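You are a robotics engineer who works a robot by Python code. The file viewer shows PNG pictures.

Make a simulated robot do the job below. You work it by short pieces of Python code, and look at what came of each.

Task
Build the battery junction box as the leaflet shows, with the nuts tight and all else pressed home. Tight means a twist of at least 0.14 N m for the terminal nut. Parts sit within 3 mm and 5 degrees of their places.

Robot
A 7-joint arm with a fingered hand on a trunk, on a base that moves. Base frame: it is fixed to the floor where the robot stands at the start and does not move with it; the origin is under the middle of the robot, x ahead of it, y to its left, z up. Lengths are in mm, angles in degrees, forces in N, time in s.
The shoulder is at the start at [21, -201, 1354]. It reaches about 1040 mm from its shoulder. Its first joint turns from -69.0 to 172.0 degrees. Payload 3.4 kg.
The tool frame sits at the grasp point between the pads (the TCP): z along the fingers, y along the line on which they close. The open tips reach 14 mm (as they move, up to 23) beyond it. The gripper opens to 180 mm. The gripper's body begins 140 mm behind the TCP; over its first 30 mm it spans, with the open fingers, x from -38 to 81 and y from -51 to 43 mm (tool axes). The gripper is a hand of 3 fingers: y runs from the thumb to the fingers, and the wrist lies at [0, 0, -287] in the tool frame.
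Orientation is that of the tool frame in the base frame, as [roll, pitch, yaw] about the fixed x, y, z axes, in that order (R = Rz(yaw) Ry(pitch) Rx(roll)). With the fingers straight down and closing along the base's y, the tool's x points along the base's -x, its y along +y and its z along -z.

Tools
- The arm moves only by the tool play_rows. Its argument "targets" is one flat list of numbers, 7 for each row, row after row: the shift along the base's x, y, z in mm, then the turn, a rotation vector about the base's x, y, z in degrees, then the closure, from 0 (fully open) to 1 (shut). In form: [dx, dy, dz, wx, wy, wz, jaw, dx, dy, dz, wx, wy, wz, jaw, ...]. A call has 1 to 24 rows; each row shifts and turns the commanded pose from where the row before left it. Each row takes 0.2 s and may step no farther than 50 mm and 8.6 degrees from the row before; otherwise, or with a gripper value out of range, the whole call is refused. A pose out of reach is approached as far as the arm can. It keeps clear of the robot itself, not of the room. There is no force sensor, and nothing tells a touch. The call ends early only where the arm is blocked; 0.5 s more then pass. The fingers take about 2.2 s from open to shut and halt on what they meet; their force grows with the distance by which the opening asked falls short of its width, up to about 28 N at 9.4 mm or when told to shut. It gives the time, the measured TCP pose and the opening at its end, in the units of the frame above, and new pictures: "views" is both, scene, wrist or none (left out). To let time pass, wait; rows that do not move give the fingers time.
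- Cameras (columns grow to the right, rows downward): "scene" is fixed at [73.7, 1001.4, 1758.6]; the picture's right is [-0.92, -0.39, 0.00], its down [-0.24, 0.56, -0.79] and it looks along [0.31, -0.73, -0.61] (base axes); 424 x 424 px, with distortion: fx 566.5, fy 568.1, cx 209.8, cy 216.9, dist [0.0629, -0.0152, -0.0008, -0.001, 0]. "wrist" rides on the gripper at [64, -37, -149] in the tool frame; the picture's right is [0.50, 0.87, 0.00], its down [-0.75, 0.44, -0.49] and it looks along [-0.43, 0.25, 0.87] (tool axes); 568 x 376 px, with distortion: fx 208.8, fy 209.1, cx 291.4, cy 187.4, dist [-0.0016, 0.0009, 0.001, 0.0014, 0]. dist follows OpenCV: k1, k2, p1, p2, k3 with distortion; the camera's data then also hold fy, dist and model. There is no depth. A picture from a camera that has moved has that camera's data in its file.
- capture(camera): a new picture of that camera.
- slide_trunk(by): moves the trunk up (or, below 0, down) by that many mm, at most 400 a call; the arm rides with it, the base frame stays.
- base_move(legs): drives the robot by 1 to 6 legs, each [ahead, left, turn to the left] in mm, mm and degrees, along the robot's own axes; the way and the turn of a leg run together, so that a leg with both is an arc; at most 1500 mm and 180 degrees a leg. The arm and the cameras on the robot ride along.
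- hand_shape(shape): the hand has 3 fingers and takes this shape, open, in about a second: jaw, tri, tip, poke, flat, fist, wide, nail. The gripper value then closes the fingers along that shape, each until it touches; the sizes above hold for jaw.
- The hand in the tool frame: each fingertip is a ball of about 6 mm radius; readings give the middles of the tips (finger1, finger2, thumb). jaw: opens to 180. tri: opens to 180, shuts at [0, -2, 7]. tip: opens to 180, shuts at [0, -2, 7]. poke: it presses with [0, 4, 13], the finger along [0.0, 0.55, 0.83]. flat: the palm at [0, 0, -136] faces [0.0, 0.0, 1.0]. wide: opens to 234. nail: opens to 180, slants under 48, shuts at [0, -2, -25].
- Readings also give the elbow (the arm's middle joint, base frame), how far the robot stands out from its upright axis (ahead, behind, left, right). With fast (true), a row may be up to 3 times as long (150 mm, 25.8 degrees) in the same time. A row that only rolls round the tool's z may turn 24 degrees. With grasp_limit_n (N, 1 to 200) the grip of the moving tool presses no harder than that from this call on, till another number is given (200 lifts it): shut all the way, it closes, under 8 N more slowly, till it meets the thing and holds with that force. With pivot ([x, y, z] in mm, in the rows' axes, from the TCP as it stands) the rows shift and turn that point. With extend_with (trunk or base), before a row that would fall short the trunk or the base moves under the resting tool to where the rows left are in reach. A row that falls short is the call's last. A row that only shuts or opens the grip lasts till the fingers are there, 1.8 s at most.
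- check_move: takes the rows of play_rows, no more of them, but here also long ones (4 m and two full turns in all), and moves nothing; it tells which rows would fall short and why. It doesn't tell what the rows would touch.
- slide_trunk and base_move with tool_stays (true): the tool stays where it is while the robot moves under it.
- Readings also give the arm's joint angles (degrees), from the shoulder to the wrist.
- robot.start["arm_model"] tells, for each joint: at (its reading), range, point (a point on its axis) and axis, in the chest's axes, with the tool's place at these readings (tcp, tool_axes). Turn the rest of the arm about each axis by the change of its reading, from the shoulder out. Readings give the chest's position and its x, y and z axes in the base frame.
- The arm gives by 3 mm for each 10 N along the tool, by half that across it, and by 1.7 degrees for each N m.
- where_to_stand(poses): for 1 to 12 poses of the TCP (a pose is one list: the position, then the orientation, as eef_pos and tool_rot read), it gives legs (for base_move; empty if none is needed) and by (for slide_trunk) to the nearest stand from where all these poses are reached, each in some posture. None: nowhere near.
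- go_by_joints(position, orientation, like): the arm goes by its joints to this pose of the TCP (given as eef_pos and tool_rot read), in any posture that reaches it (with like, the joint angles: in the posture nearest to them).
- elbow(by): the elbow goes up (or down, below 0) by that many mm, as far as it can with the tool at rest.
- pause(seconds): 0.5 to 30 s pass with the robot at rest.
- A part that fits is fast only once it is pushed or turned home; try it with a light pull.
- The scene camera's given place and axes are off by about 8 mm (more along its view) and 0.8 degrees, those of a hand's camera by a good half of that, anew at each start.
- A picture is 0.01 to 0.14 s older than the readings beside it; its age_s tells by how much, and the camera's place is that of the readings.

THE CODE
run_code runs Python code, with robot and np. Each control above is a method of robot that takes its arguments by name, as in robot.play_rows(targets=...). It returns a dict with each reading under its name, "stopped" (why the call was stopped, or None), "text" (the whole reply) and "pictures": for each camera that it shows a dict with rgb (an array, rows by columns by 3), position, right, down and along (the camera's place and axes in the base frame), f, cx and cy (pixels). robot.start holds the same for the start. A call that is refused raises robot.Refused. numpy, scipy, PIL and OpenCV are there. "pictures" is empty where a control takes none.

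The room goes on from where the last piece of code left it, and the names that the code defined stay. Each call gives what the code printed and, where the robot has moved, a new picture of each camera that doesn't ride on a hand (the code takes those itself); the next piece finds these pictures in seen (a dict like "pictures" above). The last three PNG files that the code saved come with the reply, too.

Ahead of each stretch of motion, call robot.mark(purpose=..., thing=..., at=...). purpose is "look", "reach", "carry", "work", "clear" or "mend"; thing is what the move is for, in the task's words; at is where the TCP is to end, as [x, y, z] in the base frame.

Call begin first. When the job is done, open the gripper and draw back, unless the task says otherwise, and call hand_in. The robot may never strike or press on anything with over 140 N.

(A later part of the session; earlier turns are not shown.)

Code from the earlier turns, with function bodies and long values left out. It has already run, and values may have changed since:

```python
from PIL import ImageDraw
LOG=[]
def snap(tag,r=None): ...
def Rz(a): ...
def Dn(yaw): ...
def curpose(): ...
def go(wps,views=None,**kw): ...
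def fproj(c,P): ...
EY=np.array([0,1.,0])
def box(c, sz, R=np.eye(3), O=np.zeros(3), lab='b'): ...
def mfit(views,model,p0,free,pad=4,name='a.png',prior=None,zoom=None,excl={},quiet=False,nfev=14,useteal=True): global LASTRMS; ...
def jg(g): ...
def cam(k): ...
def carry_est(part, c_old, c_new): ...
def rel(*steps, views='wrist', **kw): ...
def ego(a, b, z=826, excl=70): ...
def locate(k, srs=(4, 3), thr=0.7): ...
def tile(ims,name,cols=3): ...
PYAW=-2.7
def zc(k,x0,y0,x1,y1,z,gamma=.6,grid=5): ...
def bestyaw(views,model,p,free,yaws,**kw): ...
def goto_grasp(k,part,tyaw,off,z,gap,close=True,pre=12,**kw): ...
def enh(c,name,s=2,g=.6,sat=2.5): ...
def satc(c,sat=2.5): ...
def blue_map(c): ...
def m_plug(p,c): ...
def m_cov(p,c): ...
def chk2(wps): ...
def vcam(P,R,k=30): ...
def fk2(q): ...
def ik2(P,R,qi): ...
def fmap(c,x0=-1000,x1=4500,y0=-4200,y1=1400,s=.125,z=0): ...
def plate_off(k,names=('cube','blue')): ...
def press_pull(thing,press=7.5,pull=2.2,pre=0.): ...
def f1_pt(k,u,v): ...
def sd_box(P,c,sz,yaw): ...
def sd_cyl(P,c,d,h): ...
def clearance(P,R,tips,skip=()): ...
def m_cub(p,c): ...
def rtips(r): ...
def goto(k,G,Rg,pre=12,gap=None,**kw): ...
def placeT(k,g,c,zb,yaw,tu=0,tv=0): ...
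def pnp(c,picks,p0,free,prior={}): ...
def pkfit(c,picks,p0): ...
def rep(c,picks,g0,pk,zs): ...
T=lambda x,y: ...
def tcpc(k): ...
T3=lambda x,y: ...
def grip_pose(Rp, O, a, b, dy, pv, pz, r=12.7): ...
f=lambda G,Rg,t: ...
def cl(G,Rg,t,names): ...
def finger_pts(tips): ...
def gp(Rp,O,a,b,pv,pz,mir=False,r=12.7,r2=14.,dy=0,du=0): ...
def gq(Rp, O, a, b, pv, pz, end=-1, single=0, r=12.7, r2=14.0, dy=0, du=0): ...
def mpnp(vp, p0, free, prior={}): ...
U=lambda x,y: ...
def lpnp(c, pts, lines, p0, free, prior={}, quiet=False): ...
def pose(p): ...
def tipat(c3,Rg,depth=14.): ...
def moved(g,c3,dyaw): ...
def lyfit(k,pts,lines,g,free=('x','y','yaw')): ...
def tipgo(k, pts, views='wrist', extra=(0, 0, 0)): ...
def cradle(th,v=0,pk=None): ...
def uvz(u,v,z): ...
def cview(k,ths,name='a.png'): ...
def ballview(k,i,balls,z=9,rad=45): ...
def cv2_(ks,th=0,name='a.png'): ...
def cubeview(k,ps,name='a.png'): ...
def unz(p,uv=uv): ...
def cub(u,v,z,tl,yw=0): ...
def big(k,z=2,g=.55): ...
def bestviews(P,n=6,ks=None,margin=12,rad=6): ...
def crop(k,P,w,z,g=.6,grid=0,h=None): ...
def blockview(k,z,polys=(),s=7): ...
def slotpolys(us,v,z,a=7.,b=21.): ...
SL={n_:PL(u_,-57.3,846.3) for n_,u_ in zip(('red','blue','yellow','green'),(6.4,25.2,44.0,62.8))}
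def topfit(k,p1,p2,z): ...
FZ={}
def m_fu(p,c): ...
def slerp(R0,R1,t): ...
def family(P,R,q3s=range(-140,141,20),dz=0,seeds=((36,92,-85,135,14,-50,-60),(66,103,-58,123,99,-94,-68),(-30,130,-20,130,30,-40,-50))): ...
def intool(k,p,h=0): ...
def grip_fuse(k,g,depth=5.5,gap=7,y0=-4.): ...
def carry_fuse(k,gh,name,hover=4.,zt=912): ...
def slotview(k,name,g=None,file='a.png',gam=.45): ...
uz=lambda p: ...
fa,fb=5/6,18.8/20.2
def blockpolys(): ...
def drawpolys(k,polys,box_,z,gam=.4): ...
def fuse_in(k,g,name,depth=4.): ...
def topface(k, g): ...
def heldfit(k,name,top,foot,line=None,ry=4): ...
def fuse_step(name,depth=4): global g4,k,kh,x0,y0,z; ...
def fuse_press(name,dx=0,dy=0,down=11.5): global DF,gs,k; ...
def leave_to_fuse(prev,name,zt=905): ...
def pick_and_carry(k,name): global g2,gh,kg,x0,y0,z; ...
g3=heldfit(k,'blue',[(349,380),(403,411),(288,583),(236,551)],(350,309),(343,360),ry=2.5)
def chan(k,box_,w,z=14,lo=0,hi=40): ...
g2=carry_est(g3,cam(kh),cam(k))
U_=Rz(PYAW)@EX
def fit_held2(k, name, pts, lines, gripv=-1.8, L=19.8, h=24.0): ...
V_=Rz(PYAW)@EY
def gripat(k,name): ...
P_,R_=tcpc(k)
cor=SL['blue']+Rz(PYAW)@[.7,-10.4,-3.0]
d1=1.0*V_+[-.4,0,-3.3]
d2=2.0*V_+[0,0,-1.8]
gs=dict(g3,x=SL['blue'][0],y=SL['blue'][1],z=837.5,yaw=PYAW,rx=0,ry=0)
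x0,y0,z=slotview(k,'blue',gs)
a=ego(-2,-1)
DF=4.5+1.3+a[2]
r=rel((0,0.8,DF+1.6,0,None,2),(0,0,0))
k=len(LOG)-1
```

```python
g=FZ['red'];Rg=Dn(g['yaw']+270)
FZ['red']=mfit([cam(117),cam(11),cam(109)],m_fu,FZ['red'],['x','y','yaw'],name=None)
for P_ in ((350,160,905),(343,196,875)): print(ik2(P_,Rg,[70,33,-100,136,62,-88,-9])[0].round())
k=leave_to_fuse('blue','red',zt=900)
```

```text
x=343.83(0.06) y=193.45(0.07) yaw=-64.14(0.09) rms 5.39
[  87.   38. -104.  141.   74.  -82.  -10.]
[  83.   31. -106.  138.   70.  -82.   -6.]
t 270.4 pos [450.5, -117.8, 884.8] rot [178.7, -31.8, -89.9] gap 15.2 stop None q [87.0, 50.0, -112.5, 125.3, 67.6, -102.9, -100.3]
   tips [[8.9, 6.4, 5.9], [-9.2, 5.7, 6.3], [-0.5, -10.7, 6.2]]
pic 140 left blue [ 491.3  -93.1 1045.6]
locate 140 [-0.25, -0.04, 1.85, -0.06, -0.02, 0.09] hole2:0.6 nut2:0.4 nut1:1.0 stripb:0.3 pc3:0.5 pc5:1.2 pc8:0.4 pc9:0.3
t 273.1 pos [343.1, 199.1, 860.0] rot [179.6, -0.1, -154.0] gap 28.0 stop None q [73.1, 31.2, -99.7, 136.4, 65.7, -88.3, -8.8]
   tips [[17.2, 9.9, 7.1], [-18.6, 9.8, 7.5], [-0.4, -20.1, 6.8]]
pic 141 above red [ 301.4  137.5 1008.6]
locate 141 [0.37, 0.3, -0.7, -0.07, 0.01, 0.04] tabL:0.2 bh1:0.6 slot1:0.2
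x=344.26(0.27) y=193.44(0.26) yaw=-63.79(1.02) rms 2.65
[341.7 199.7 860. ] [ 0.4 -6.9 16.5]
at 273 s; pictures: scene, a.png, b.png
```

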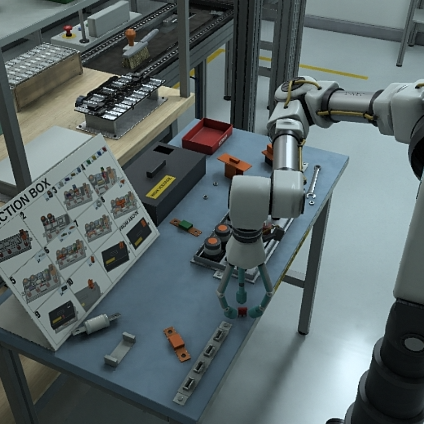

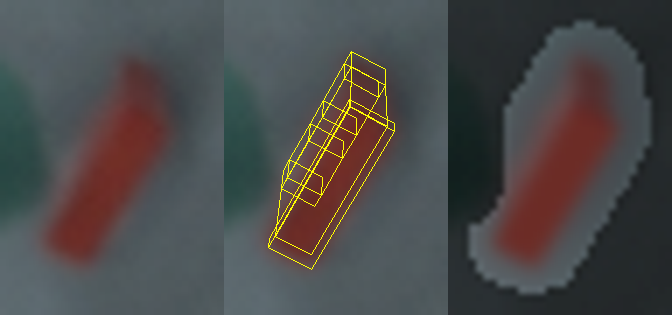

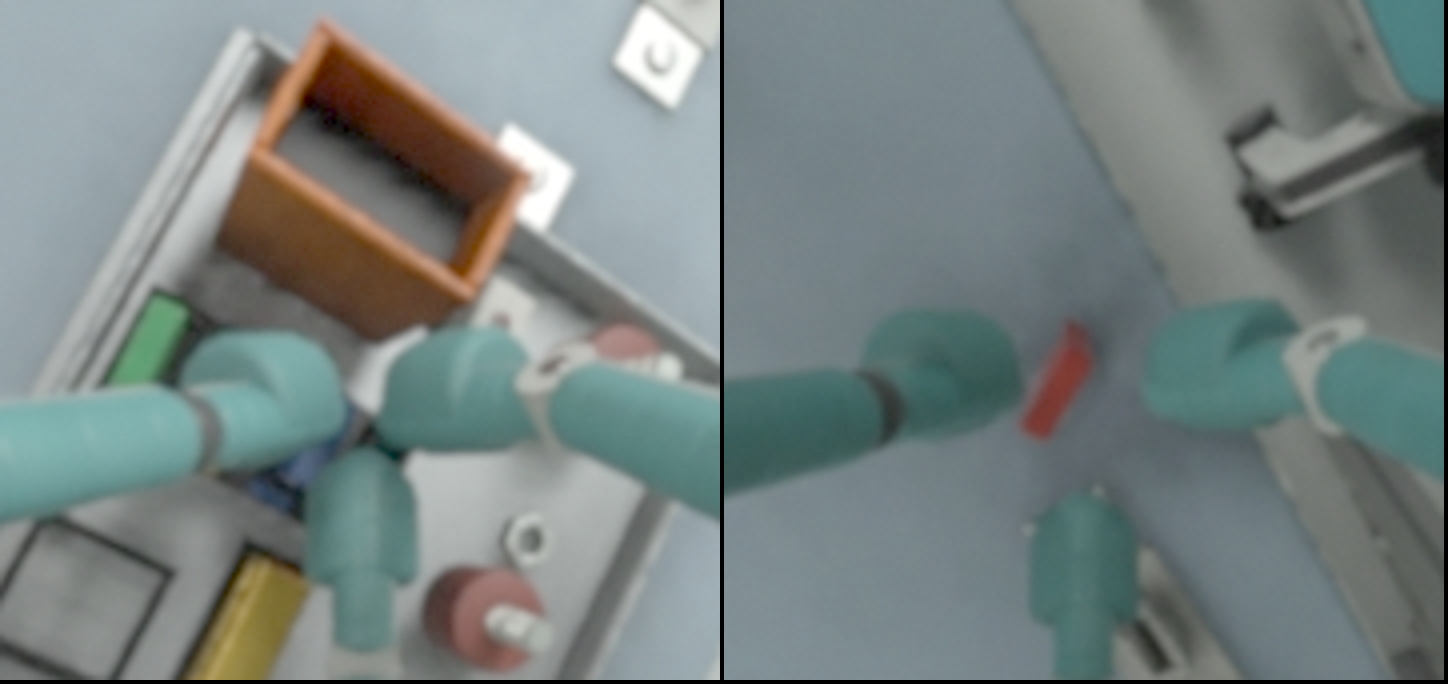

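```python
def carry_fuse(k,gh,name,hover=2.5,zt=905,tv=10,dv=-1.5):
    S=SL[name]+dv*V_;G,Rg=placeT(k,gh,S,S[2]+hover,0,0,tv);P_,R_=tcpc(k);p0,R0=curpose()
    robot.mark(purpose='carry',thing=name+' blade fuse',at=[float(G[0]),float(G[1]),float(G[2]-hover-8)])
    d=G-P_;d[2]=0;u_=d/np.linalg.norm(d)
    return go([(P_+[0,0,14],None,None,14),(np.r_[(P_+u_*25)[:2],zt-12],slerp(R0,Rg,.1),None,45),(np.r_[(P_+u_*65)[:2],zt+3],slerp(R0,Rg,.3),None,45),(np.r_[(G-u_*30)[:2],zt+3],Rg,None,45),(G+[0,0,14],Rg,None,40),(G,Rg,None,8),(G,Rg,None)],views='wrist')
k=pick_and_carry(k,'red')
```

```text
d [  1.2  -3.4 -14.8] w [-0.4 -0.2  0.2]
t 275.8 pos [344.2, 194.1, 844.7] rot [-179.8, -0.1, -153.6] gap 10.5 stop None q [71.9, 31.4, -101.2, 135.3, 63.4, -87.6, -10.1]
   tips [[5.6, 3.8, 4.8], [-4.9, 3.5, 5.4], [-0.6, -9.6, 6.0]]
pic 142 red gripped [303.7 133.7 993.8]
locate 142 [1.56, -0.01, -0.27, -0.06, 0.01, -0.04] tabL:0.3 bh1:0.3 slot1:0.6 fh1:0.9
TCP [343.2 195.4 844.3]
t 278.9 pos [431.1, -114.8, 872.3] rot [-179.6, -10.1, -92.5] gap 10.4 stop None q [82.8, 66.7, -104.7, 130.8, 68.4, -85.1, -109.9]
   tips [[5.6, 3.8, 4.8], [-3.6, 3.9, 4.8], [-0.6, -9.6, 6.0]]
pic 143 red over slot [ 465.7 -152.6 1030.5]
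locate 143 [2.66, -0.7, 0.36, 0.0, -0.31, 0.03] tabR:0.9 hole1:0.4 hole2:0.3 nut1:0.6 pc0:0.2 pc3:0.3 pc5:0.9 pc8:0.3 stud1:1.2
{'x': 435.2, 'y': -120.2, 'z': 846.9, 'yaw': -3.0, 'rx': -9.9, 'ry': -0.7} [ 435.  -118.1  846.3]
at 279 s; pictures: scene, a.png, b.png
```

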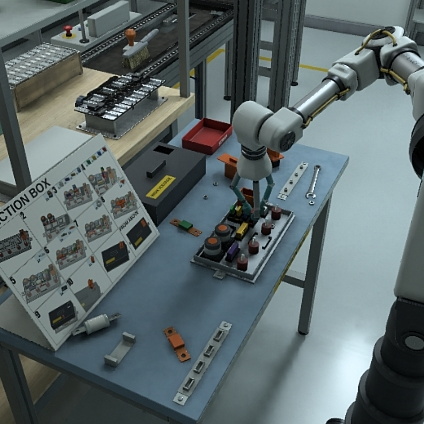

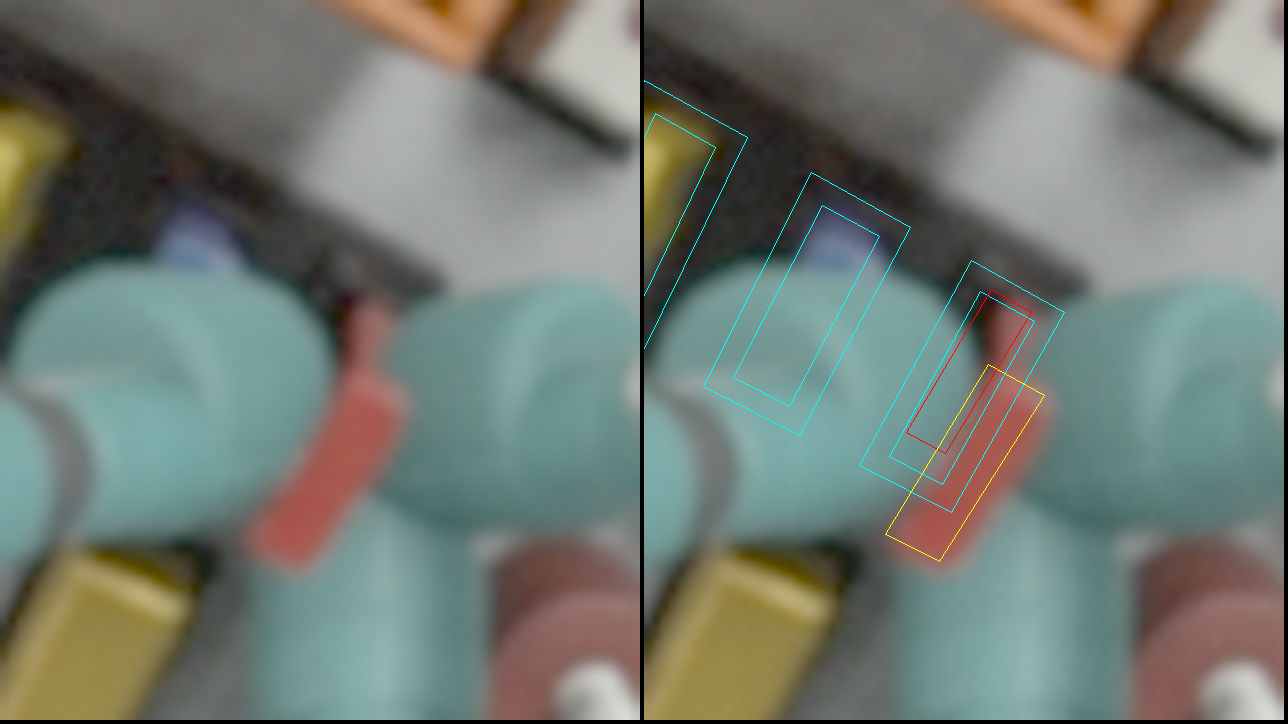

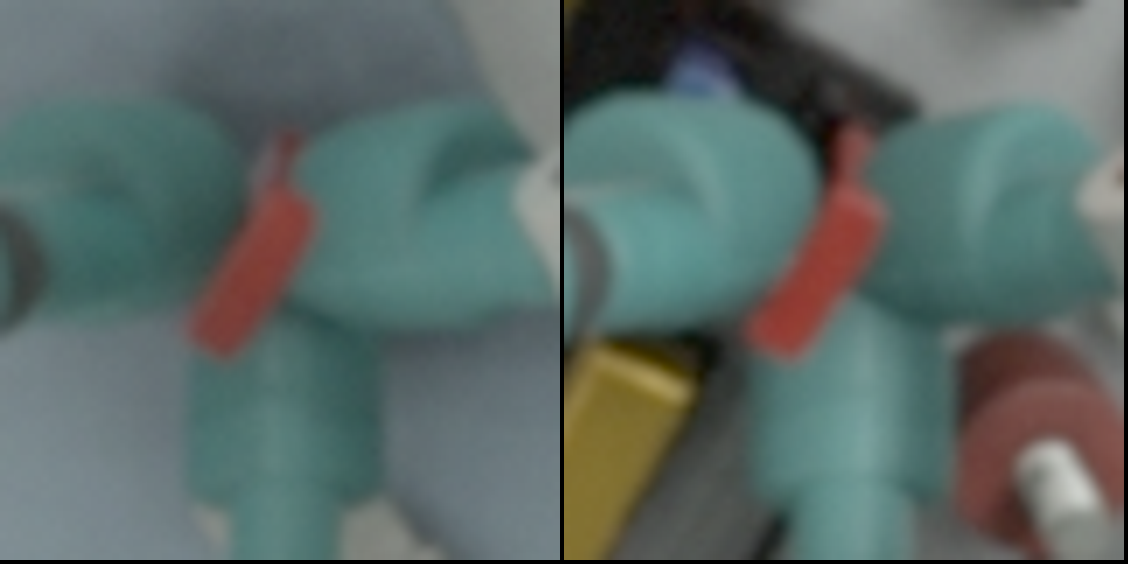

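```python
def heldfit(k,name,top,foot,line=None,ry=4,rx0=0):
    uz=lambda p:np.array(p,float)/z+[x0-.5,y0-.5]
    pf=dict(g2,a=6.,b=20.2,h=24.);U=((1,-1,1),(-1,-1,1),(-1,1,1),(1,1,1))
    g3=lpnp(cam(k),[(u_,uz(p)) for u_,p in zip(U,top)]+[((fa,-fb,0),uz(foot))],[((fa,-fb,0),(fa,-fb,1),uz(line))] if line else [],pf,['x','y','z','yaw','rx','ry'],{'z':(g2['z'],.25),'rx':(rx0,2),'ry':(0,ry)})
    print(intool(k,g3,24),intool(k,g3,0),'off',np.array([g3['x'],g3['y'],g3['z']])-SL[name]);slotview(k,name,g3);return g3
g3=heldfit(k,'red',[(352,372),(410,403),(302,575),(245,544)],(352,298),(345,350),ry=3,rx0=-10)
def seatedpolys(names,zb=836.3):
    out=[]
    for n_ in names:
        for a,b,zz in ((5,18.8,844.3),(6,20.2,zb+24)): out.append([np.r_[(SL[n_]+Rz(PYAW)@[i*a/2,j*b/2,0])[:2],zz] for i,j in ((1,1),(1,-1),(-1,-1),(-1,1),(1,1))])
    return out
drawpolys(k,seatedpolys(['green','yellow','blue'])+blockpolys()[:2],(205,85,325,185),10,.45).save('b.png')
```

```text
{'x': 434.48, 'y': -119.31, 'z': 846.94, 'yaw': -2.88, 'rx': -9.17, 'ry': -0.95} res [-0.2  0.2 -0.5  0.1 -0.1 -0.6  0.3 -0.  -0.3  0.2  0.7  0.1  0.2 -0.1]
[-0.7 -4.1  0.7] [-1.  -4.2 24.7] off [-0.5 -1.2  0.6]
at 279 s; pictures: a.png, b.png
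```

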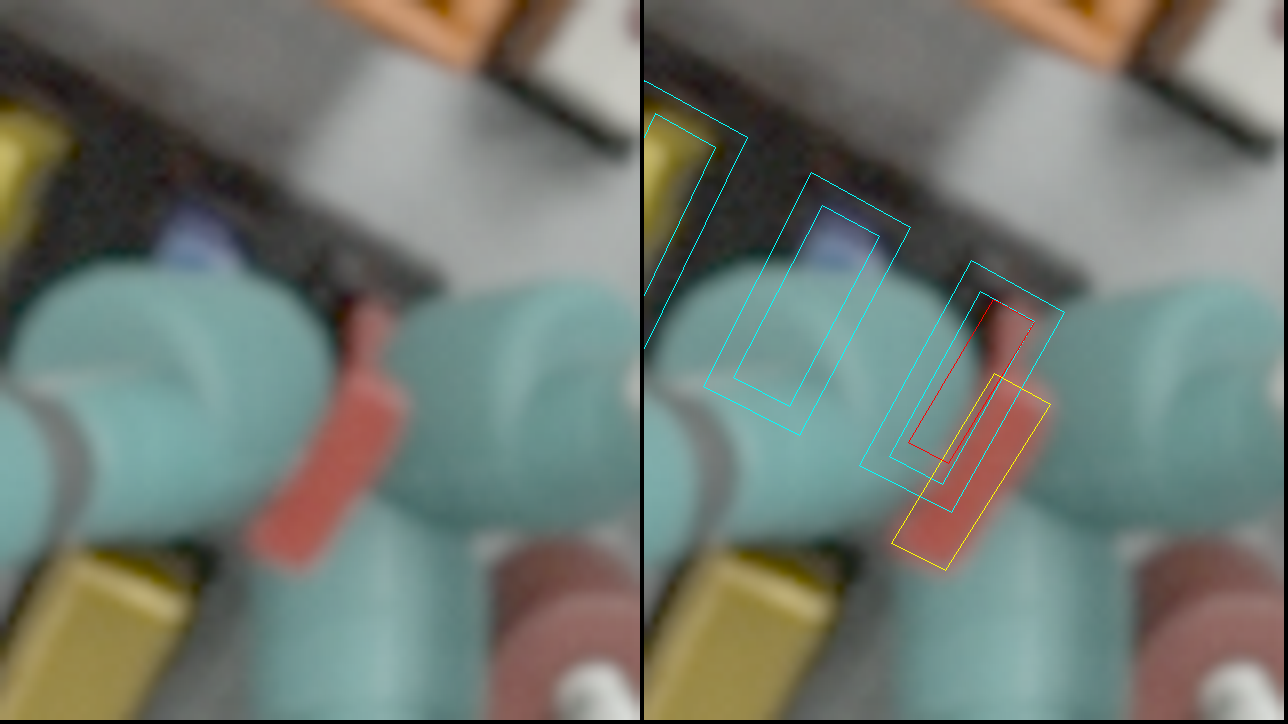

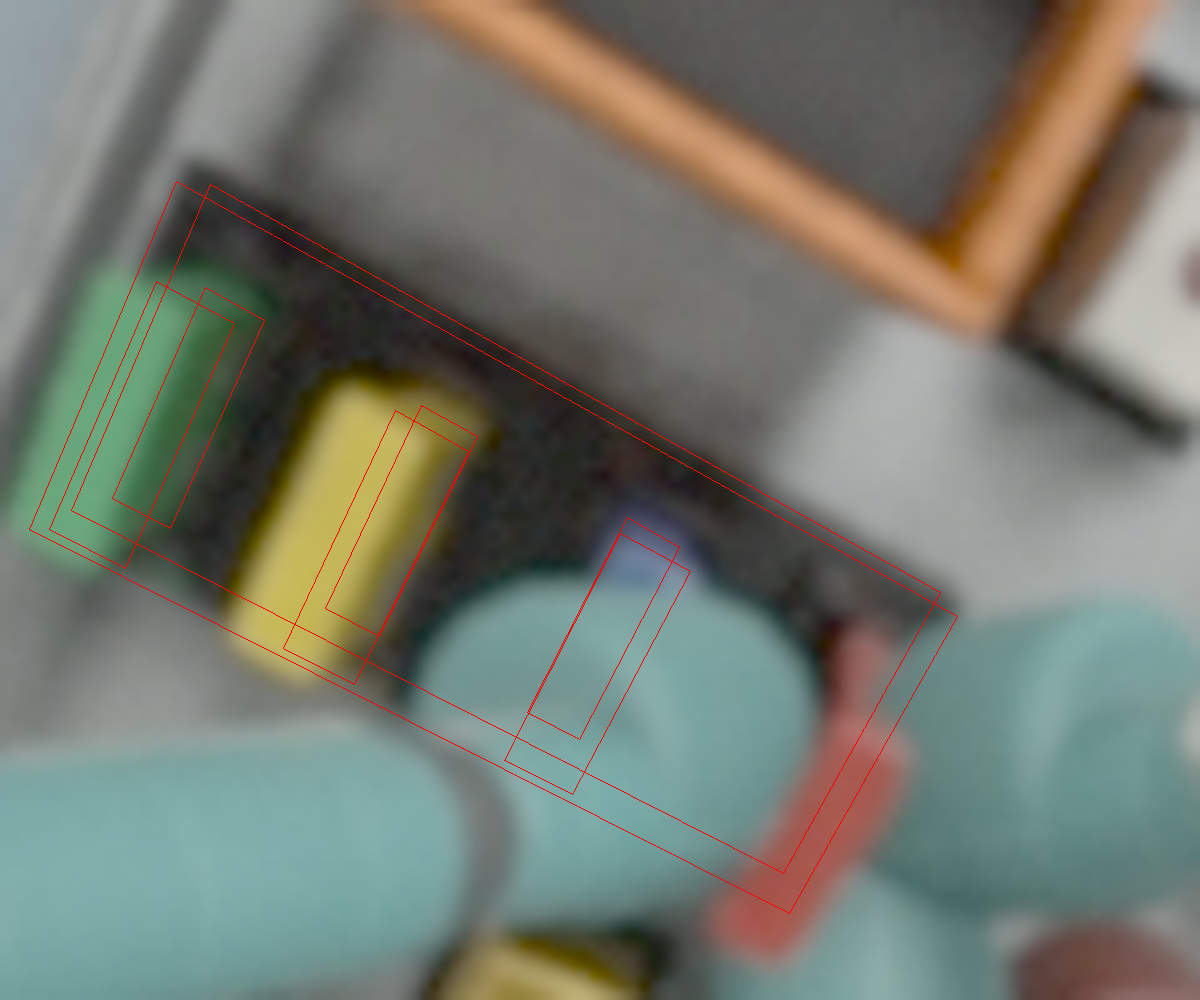

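```python
def fview(k_,names=('green','yellow','blue')):
    u=fproj(cam(k_),np.array([SL['yellow']+[3,0,8]]))[0].astype(int);I=drawpolys(k_,seatedpolys(names),(u[0]-48,u[1]-40,u[0]+42,u[1]+40),5,.5);ImageDraw.Draw(I).text((4,4),'%d %s'%(k_,LOG[k_]['tag']),fill=(255,255,0));return I
tile([fview(k_) for k_ in (119,121,123,124,127,131,135,136,137,139,140,143)],'a.png',4)
```

```text
at 279 s; pictures: a.png
```

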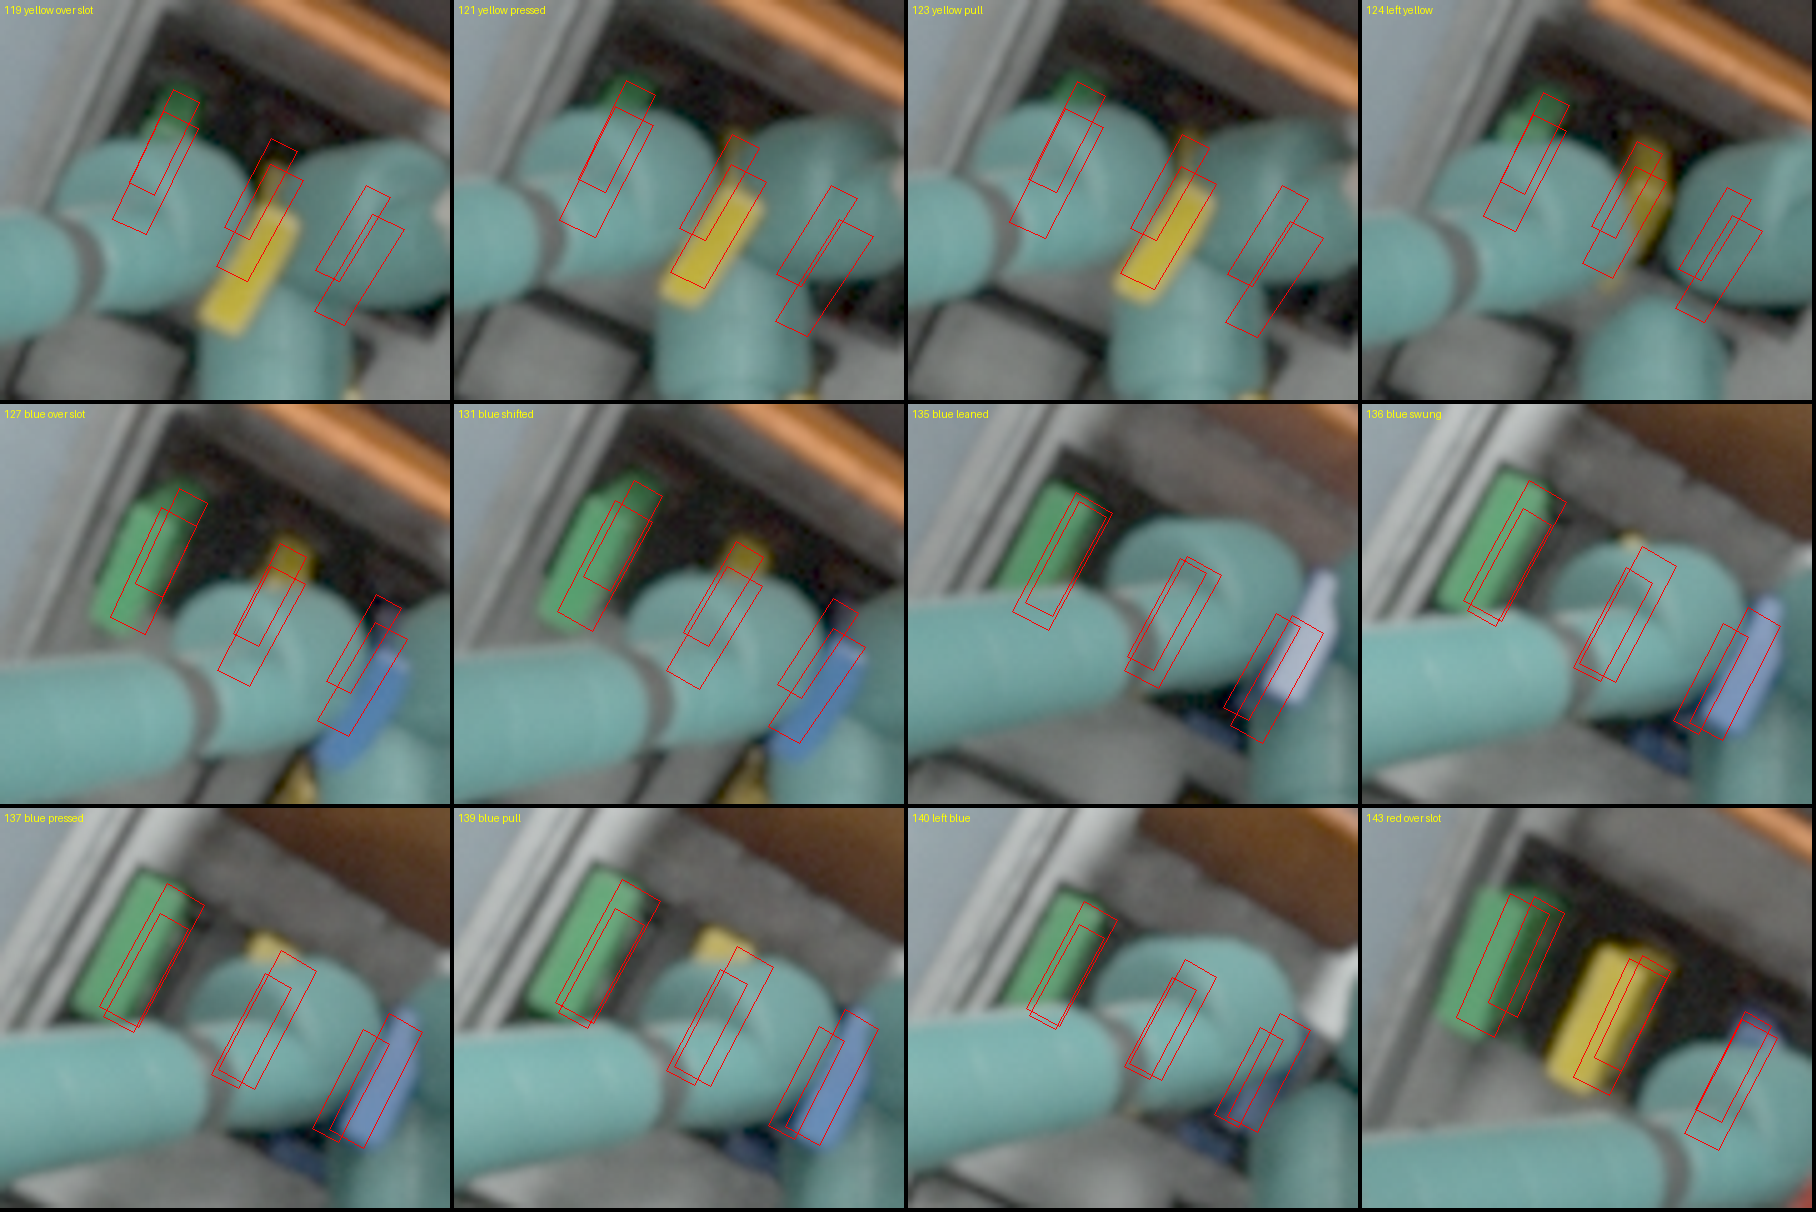

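```python
def m_fs(p,c):
    R_,O=pose(p);return [box((0,0,8),(5,18.8,13.5),R_,O,'b'),box((0,0,21.5),(6,20.2,2.5),R_,O,'c')]
p0=dict(x=SL['green'][0]-.5,y=SL['green'][1],z=836.5,yaw=PYAW,rx=0,ry=11)
pg=mfit([cam(k_) for k_ in (127,131,136,137,139,143)],m_fs,p0,['x','y','z','yaw','ry'],pad=2,name='a.png',prior={'x':(p0['x'],.7)},useteal=False)
R_,O=pose(pg);print('top',O+R_@[0,0,24]-SL['green']*[1,1,0])
def pickview(k_,P,w=22,z=14,g=.6): return crop(k_,P,w,z,g,5)
tile([pickview(k_,SL['green']+[3,0,14]) for k_ in (131,137,143)],'b.png',3)
```

```text
x=489.29(0.25) y=-119.81(0.08) z=839.64(0.32) yaw=-1.09(0.34) ry=12.66(0.69) rms 8.77
top [  3.2   0.6 863.1]
at 279 s; pictures: a.png, b.png
```

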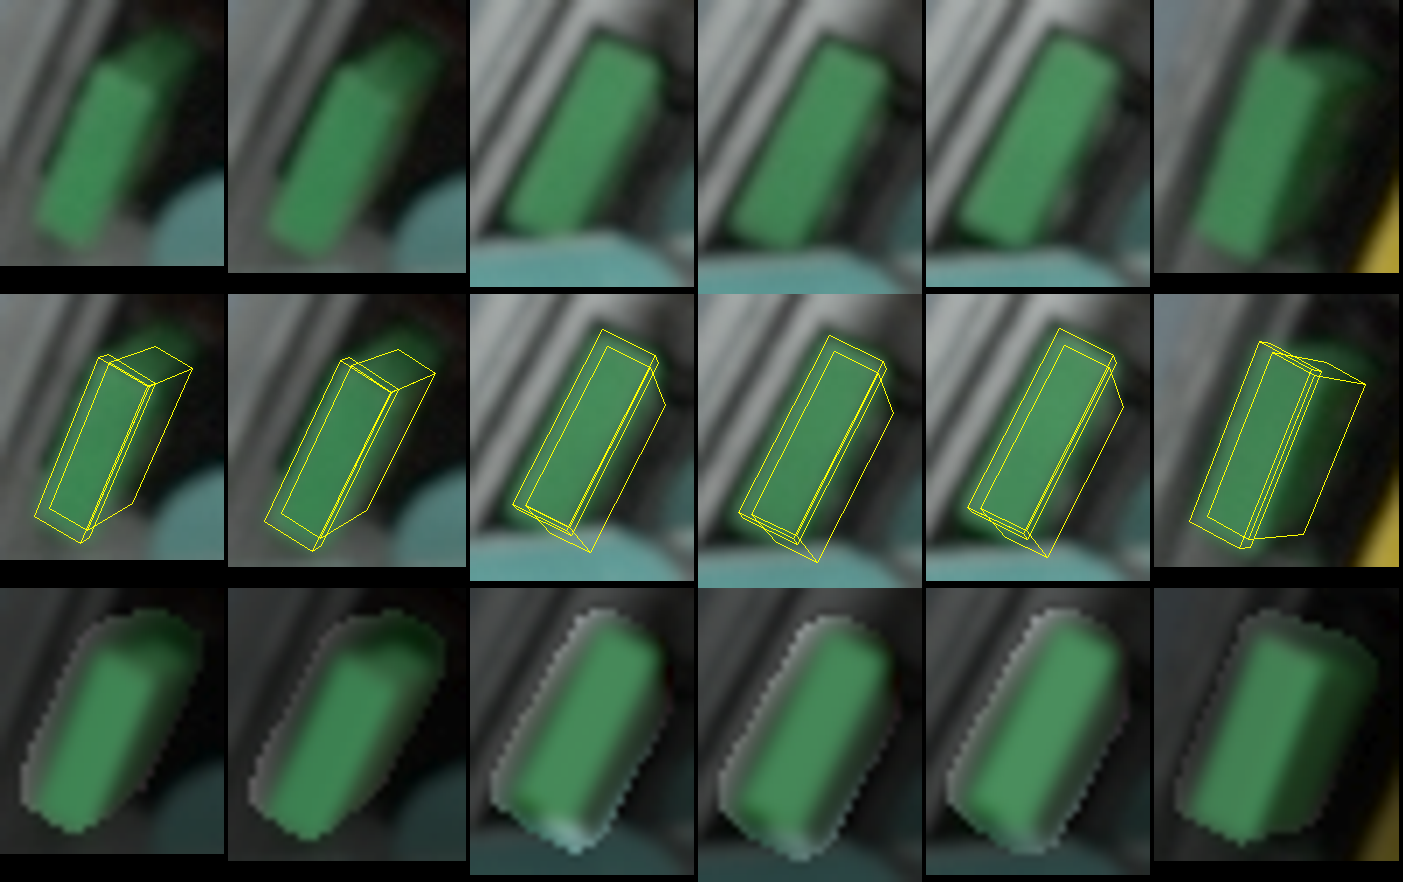

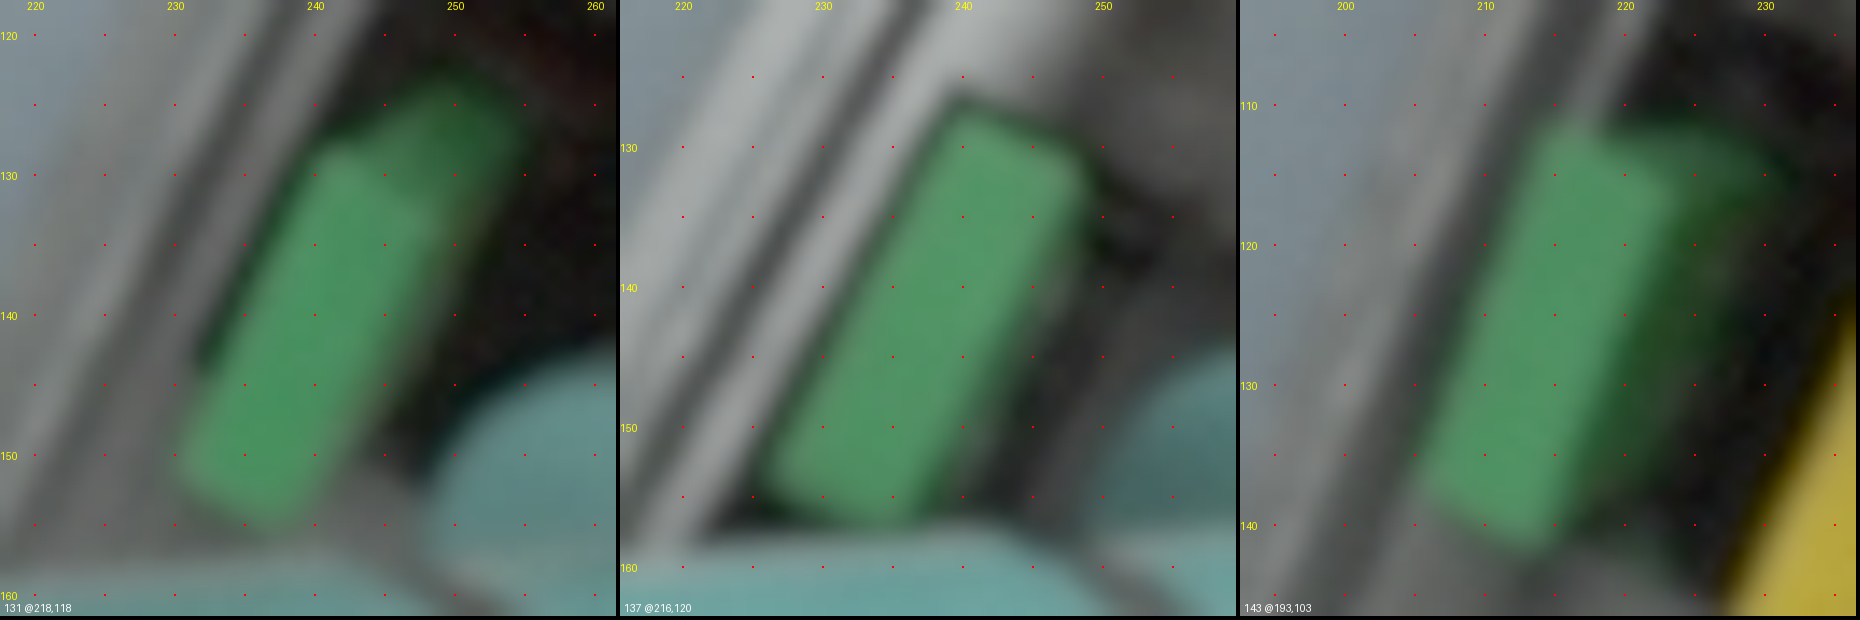

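```python
kh=k;P_,R_=tcpc(k);R2,O=pose(g3);cor=O+R2@[0,9.4,0]
r=rel((0.3,-1.2,-0.6,0,None,1),(0,0,-2.4,0,None,2),(0.1,1.7,0,0,None,2),(0,0,-0.9,9.3*U_,None,4),(0,0,0),pivot=[float(v) for v in cor-P_]);snap('red in',r);k=len(LOG)-1;locate(k)
g4=carry_est(g3,cam(kh),cam(k));print({a:round(float(g4[a]),1) for a in ('x','y','z','yaw','rx','ry')},SL['red'])
x0,y0,z=slotview(k,'red',g4)
```

```text
t 281.3 pos [431.2, -117.7, 869.0] rot [-179.6, -0.6, -92.6] gap 10.6 stop None q [81.8, 72.7, -102.5, 129.3, 73.2, -76.1, -118.1]
   tips [[3.7, 4.1, 4.9], [-3.6, 3.9, 4.8], [-0.6, -9.6, 6.0]]
pic 144 red in [ 463.6 -181.8 1018.2]
locate 144 [0.99, -1.88, 0.68, -0.15, -0.31, 0.03] tabR:1.5 hole2:0.4 nut1:0.3 fh1:0.6 pc0:0.4 pc5:1.1 stud1:0.6
{'x': 434.5, 'y': -118.5, 'z': 841.8, 'yaw': -2.8, 'rx': 0.4, 'ry': -0.6} [ 435.  -118.1  846.3]
at 281 s; pictures: scene, a.png
```

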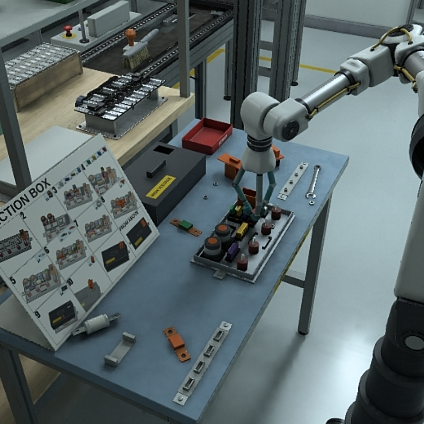

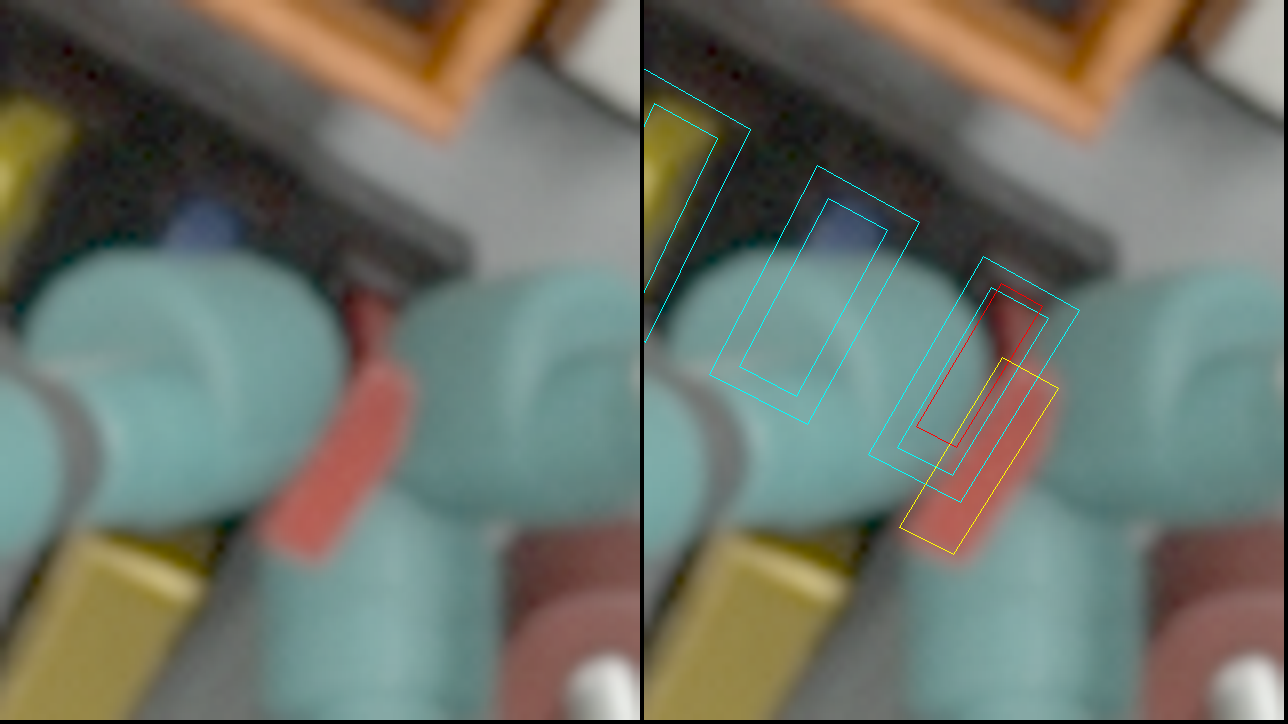

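```python
r=rel((0.4,-0.8,0,0,None,1),(0,0,-2,0,None,2),(0,0,0));snap('red in 2',r);k=len(LOG)-1;locate(k);ego(-2,-1)
g4=carry_est(g3,cam(kh),cam(k));print({a:round(float(g4[a]),1) for a in ('x','y','z','yaw','rx','ry')},SL['red'])
tile([zc(k_,268,135,312,190,13,.5,5) for k_ in (143,144,k)],'a.png',3)
```

```text
t 282.1 pos [431.3, -119.6, 866.9] rot [-179.6, -0.5, -92.6] gap 10.6 stop None q [81.7, 72.8, -102.5, 129.1, 73.1, -75.9, -118.3]
   tips [[3.7, 4.1, 4.9], [-3.6, 3.9, 4.8], [-0.6, -9.6, 6.0]]
pic 145 red in 2 [ 463.7 -183.3 1017.8]
locate 145 [0.92, -0.75, 0.87, -0.04, -0.56, -0.03] tabR:1.2 hole2:1.2 nut1:0.6 fh1:0.7 pc0:0.1 pc5:0.8 pc8:0.3 stud1:1.5
ego 144->145 TCP shift [0.09, -1.13, -1.06] turn [0.07, -0.03, -0.0] n 81 med 0.13
{'x': 435.0, 'y': -119.4, 'z': 841.5, 'yaw': -2.8, 'rx': 0.3, 'ry': -0.9} [ 435.  -118.1  846.3]
at 282 s; pictures: scene, a.png
```

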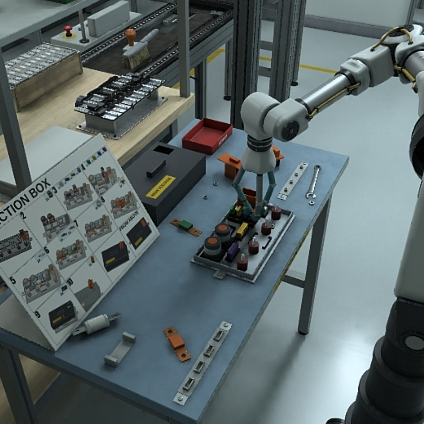

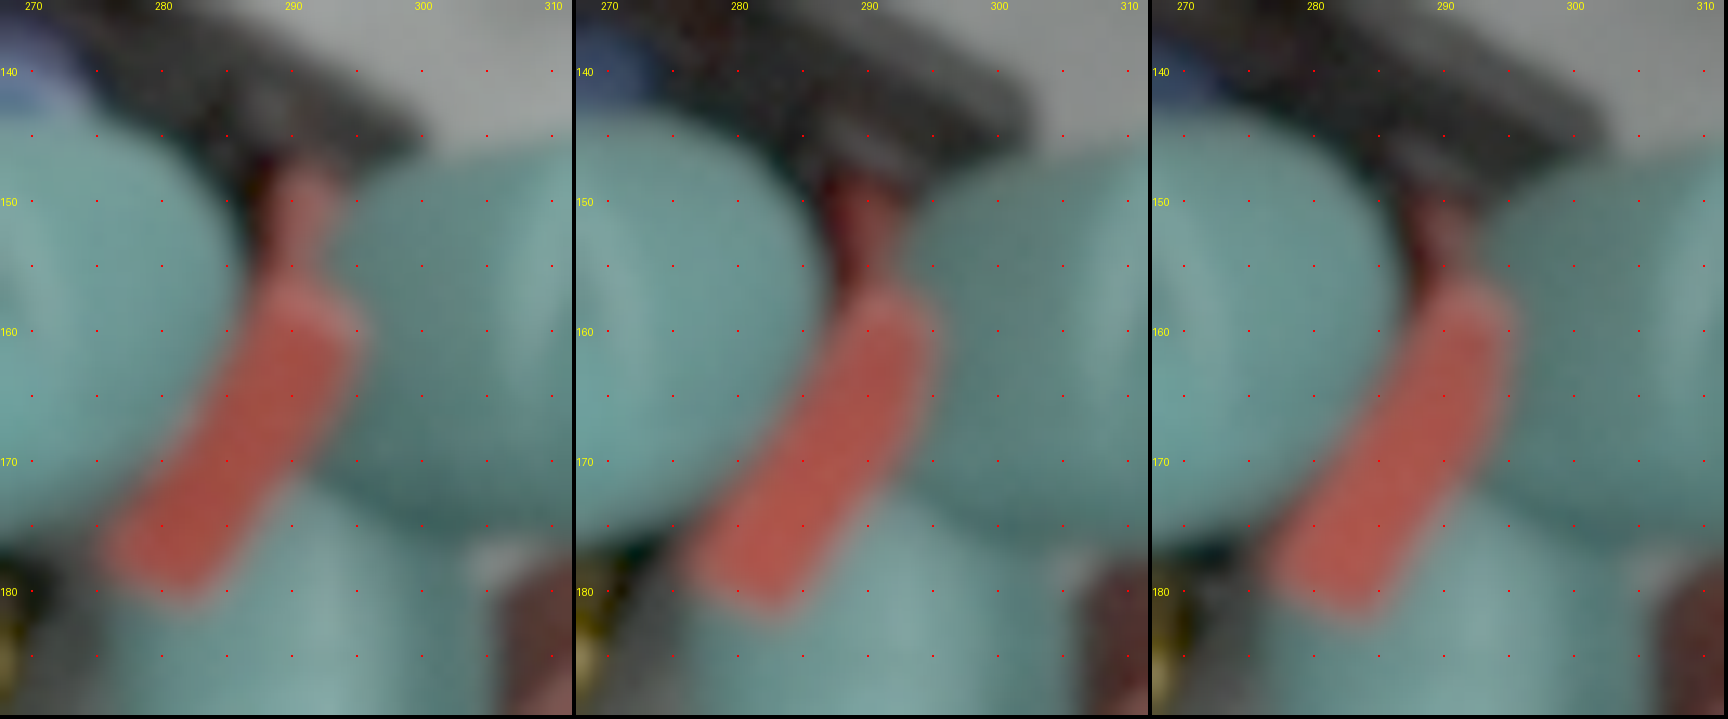

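```python
robot.mark(purpose='work',thing='red blade fuse',at=[431.3,-119.6,861.5])
k0=k
for i,(dy,dz) in enumerate(((-0.3,-3.5),(-0.7,-3.5),(-0.6,-3.5))):
    r=rel((0,dy,dz,0,jg(4),2),(0,0,0),grasp_limit_n=16);snap('red press %d'%i,r);k=len(LOG)-1;locate(k);ego(k0,k)
g4=carry_est(g3,cam(kh),cam(k));print({a:round(float(g4[a]),1) for a in ('x','y','z','yaw','rx','ry')},SL['red'])
tile([zc(k_,250,120,312,190,9,.5,5) for k_ in (k-2,k-1,k)],'a.png',3)
```

```text
t 282.9 pos [431.7, -119.5, 864.4] rot [-179.6, -0.7, -92.5] gap 10.8 stop None q [81.4, 72.6, -102.6, 128.8, 72.8, -75.6, -118.3]
   tips [[3.7, 4.1, 4.9], [-3.6, 3.9, 4.8], [-0.1, -8.3, 4.7]]
pic 146 red press 0 [ 463.9 -183.6 1016.3]
locate 146 [1.02, -0.98, 1.52, 0.01, -0.46, 0.0] tabR:1.0 hole2:1.3 nut1:0.7 fh1:0.8 pc0:0.2 pc5:0.9 pc8:0.3 stud1:1.6
ego 145->146 TCP shift [0.62, 0.08, -2.31] turn [-0.11, -0.17, -0.03] n 85 med 0.10
t 283.6 pos [432.0, -120.1, 862.7] rot [-179.4, -0.7, -92.6] gap 10.9 stop None q [81.1, 72.6, -102.7, 128.7, 72.4, -75.3, -118.3]
   tips [[3.7, 4.1, 4.9], [-3.6, 3.9, 4.8], [-0.6, -7.6, 5.3]]
pic 147 red press 1 [ 464.3 -183.7 1013. ]
locate 147 [1.34, -0.31, 0.25, 0.0, -0.47, -0.05] tabR:1.2 hole2:1.0 nut1:0.5 fh1:1.0 pc0:0.1 pc5:1.4 pc8:0.2 stud1:1.7
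ego 145->147 TCP shift [0.72, -0.25, -4.21] turn [-0.05, -0.35, -0.03] n 85 med 0.16
t 284.4 pos [430.8, -118.5, 861.3] rot [-179.3, -0.6, -92.5] gap 11.5 stop None q [80.7, 72.6, -102.8, 128.6, 71.9, -74.9, -118.3]
   tips [[3.7, 4.1, 4.9], [-3.6, 3.9, 4.8], [-0.6, -7.6, 5.3]]
pic 148 red press 2 [ 464.9 -184.  1011.3]
locate 148 [1.92, -0.13, 1.8, -0.0, -0.49, -0.0] tabR:1.1 hole2:1.0 nut1:0.7 fh1:0.8 pc0:0.0 pc5:1.0 pc8:0.2 stud1:1.7
ego 145->148 TCP shift [0.52, 0.17, -7.63] turn [-0.21, -0.67, 0.04] n 84 med 0.18
{'x': 436.0, 'y': -119.5, 'z': 834.4, 'yaw': -2.8, 'rx': 0.4, 'ry': -1.2} [ 435.  -118.1  846.3]
at 284 s; pictures: scene, a.png
```

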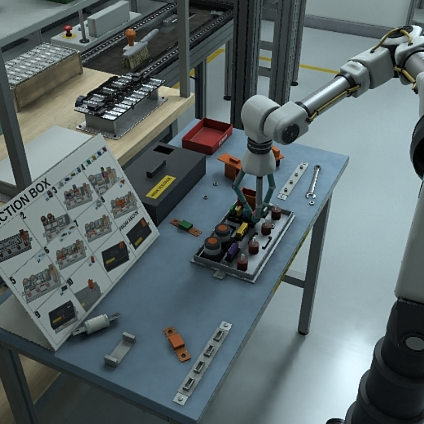

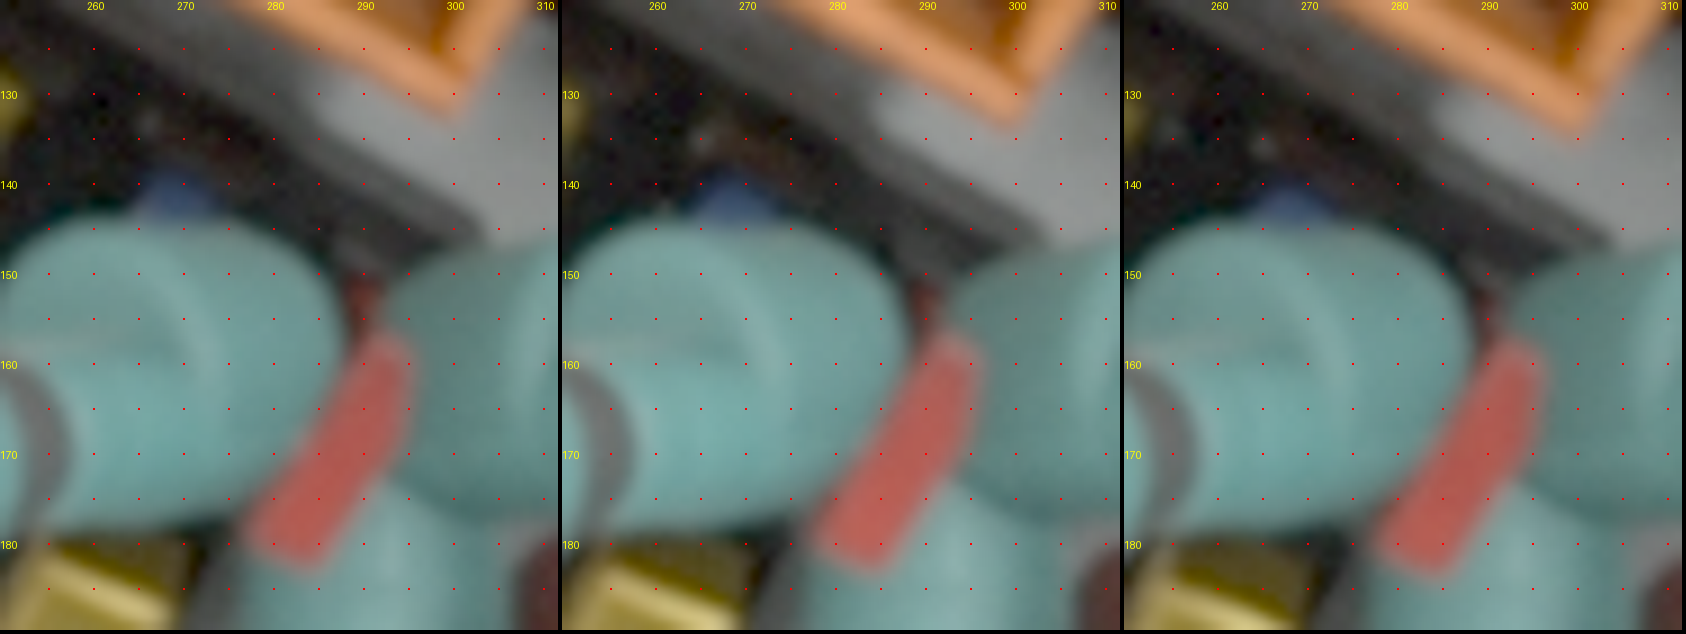

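```python
k1=k
r=rel((-0.3,-0.6,-3.5,0,None,2),(0,0,0));snap('red press 3',r);k=len(LOG)-1;locate(k);ego(k1,k)
g4=carry_est(g3,cam(kh),cam(k));print({a:round(float(g4[a]),1) for a in ('x','y','z','yaw','rx','ry')},SL['red'])
tile([zc(k_,250,120,312,190,9,.5,5) for k_ in (k-1,k)],'a.png',3)
```

```text
t 285.0 pos [432.0, -119.1, 859.2] rot [-179.1, -0.6, -92.6] gap 11.7 stop None q [80.5, 72.6, -102.8, 128.5, 71.6, -74.6, -118.3]
   tips [[3.7, 4.1, 4.9], [-3.6, 3.9, 4.8], [-0.6, -7.6, 5.3]]
pic 149 red press 3 [ 463.8 -182.3 1010.4]
locate 149 [2.04, -1.34, 0.86, 0.0, -0.44, -0.11] tabR:1.2 hole2:1.1 nut1:0.5 fh1:0.8 pc0:0.1 pc5:0.9 pc8:0.3 stud1:1.9
ego 148->149 TCP shift [-0.03, 0.08, -0.8] turn [0.01, -0.22, 0.02] n 90 med 0.08
{'x': 436.1, 'y': -119.3, 'z': 833.6, 'yaw': -2.8, 'rx': 0.3, 'ry': -1.4} [ 435.  -118.1  846.3]
at 285 s; pictures: scene, a.png
```

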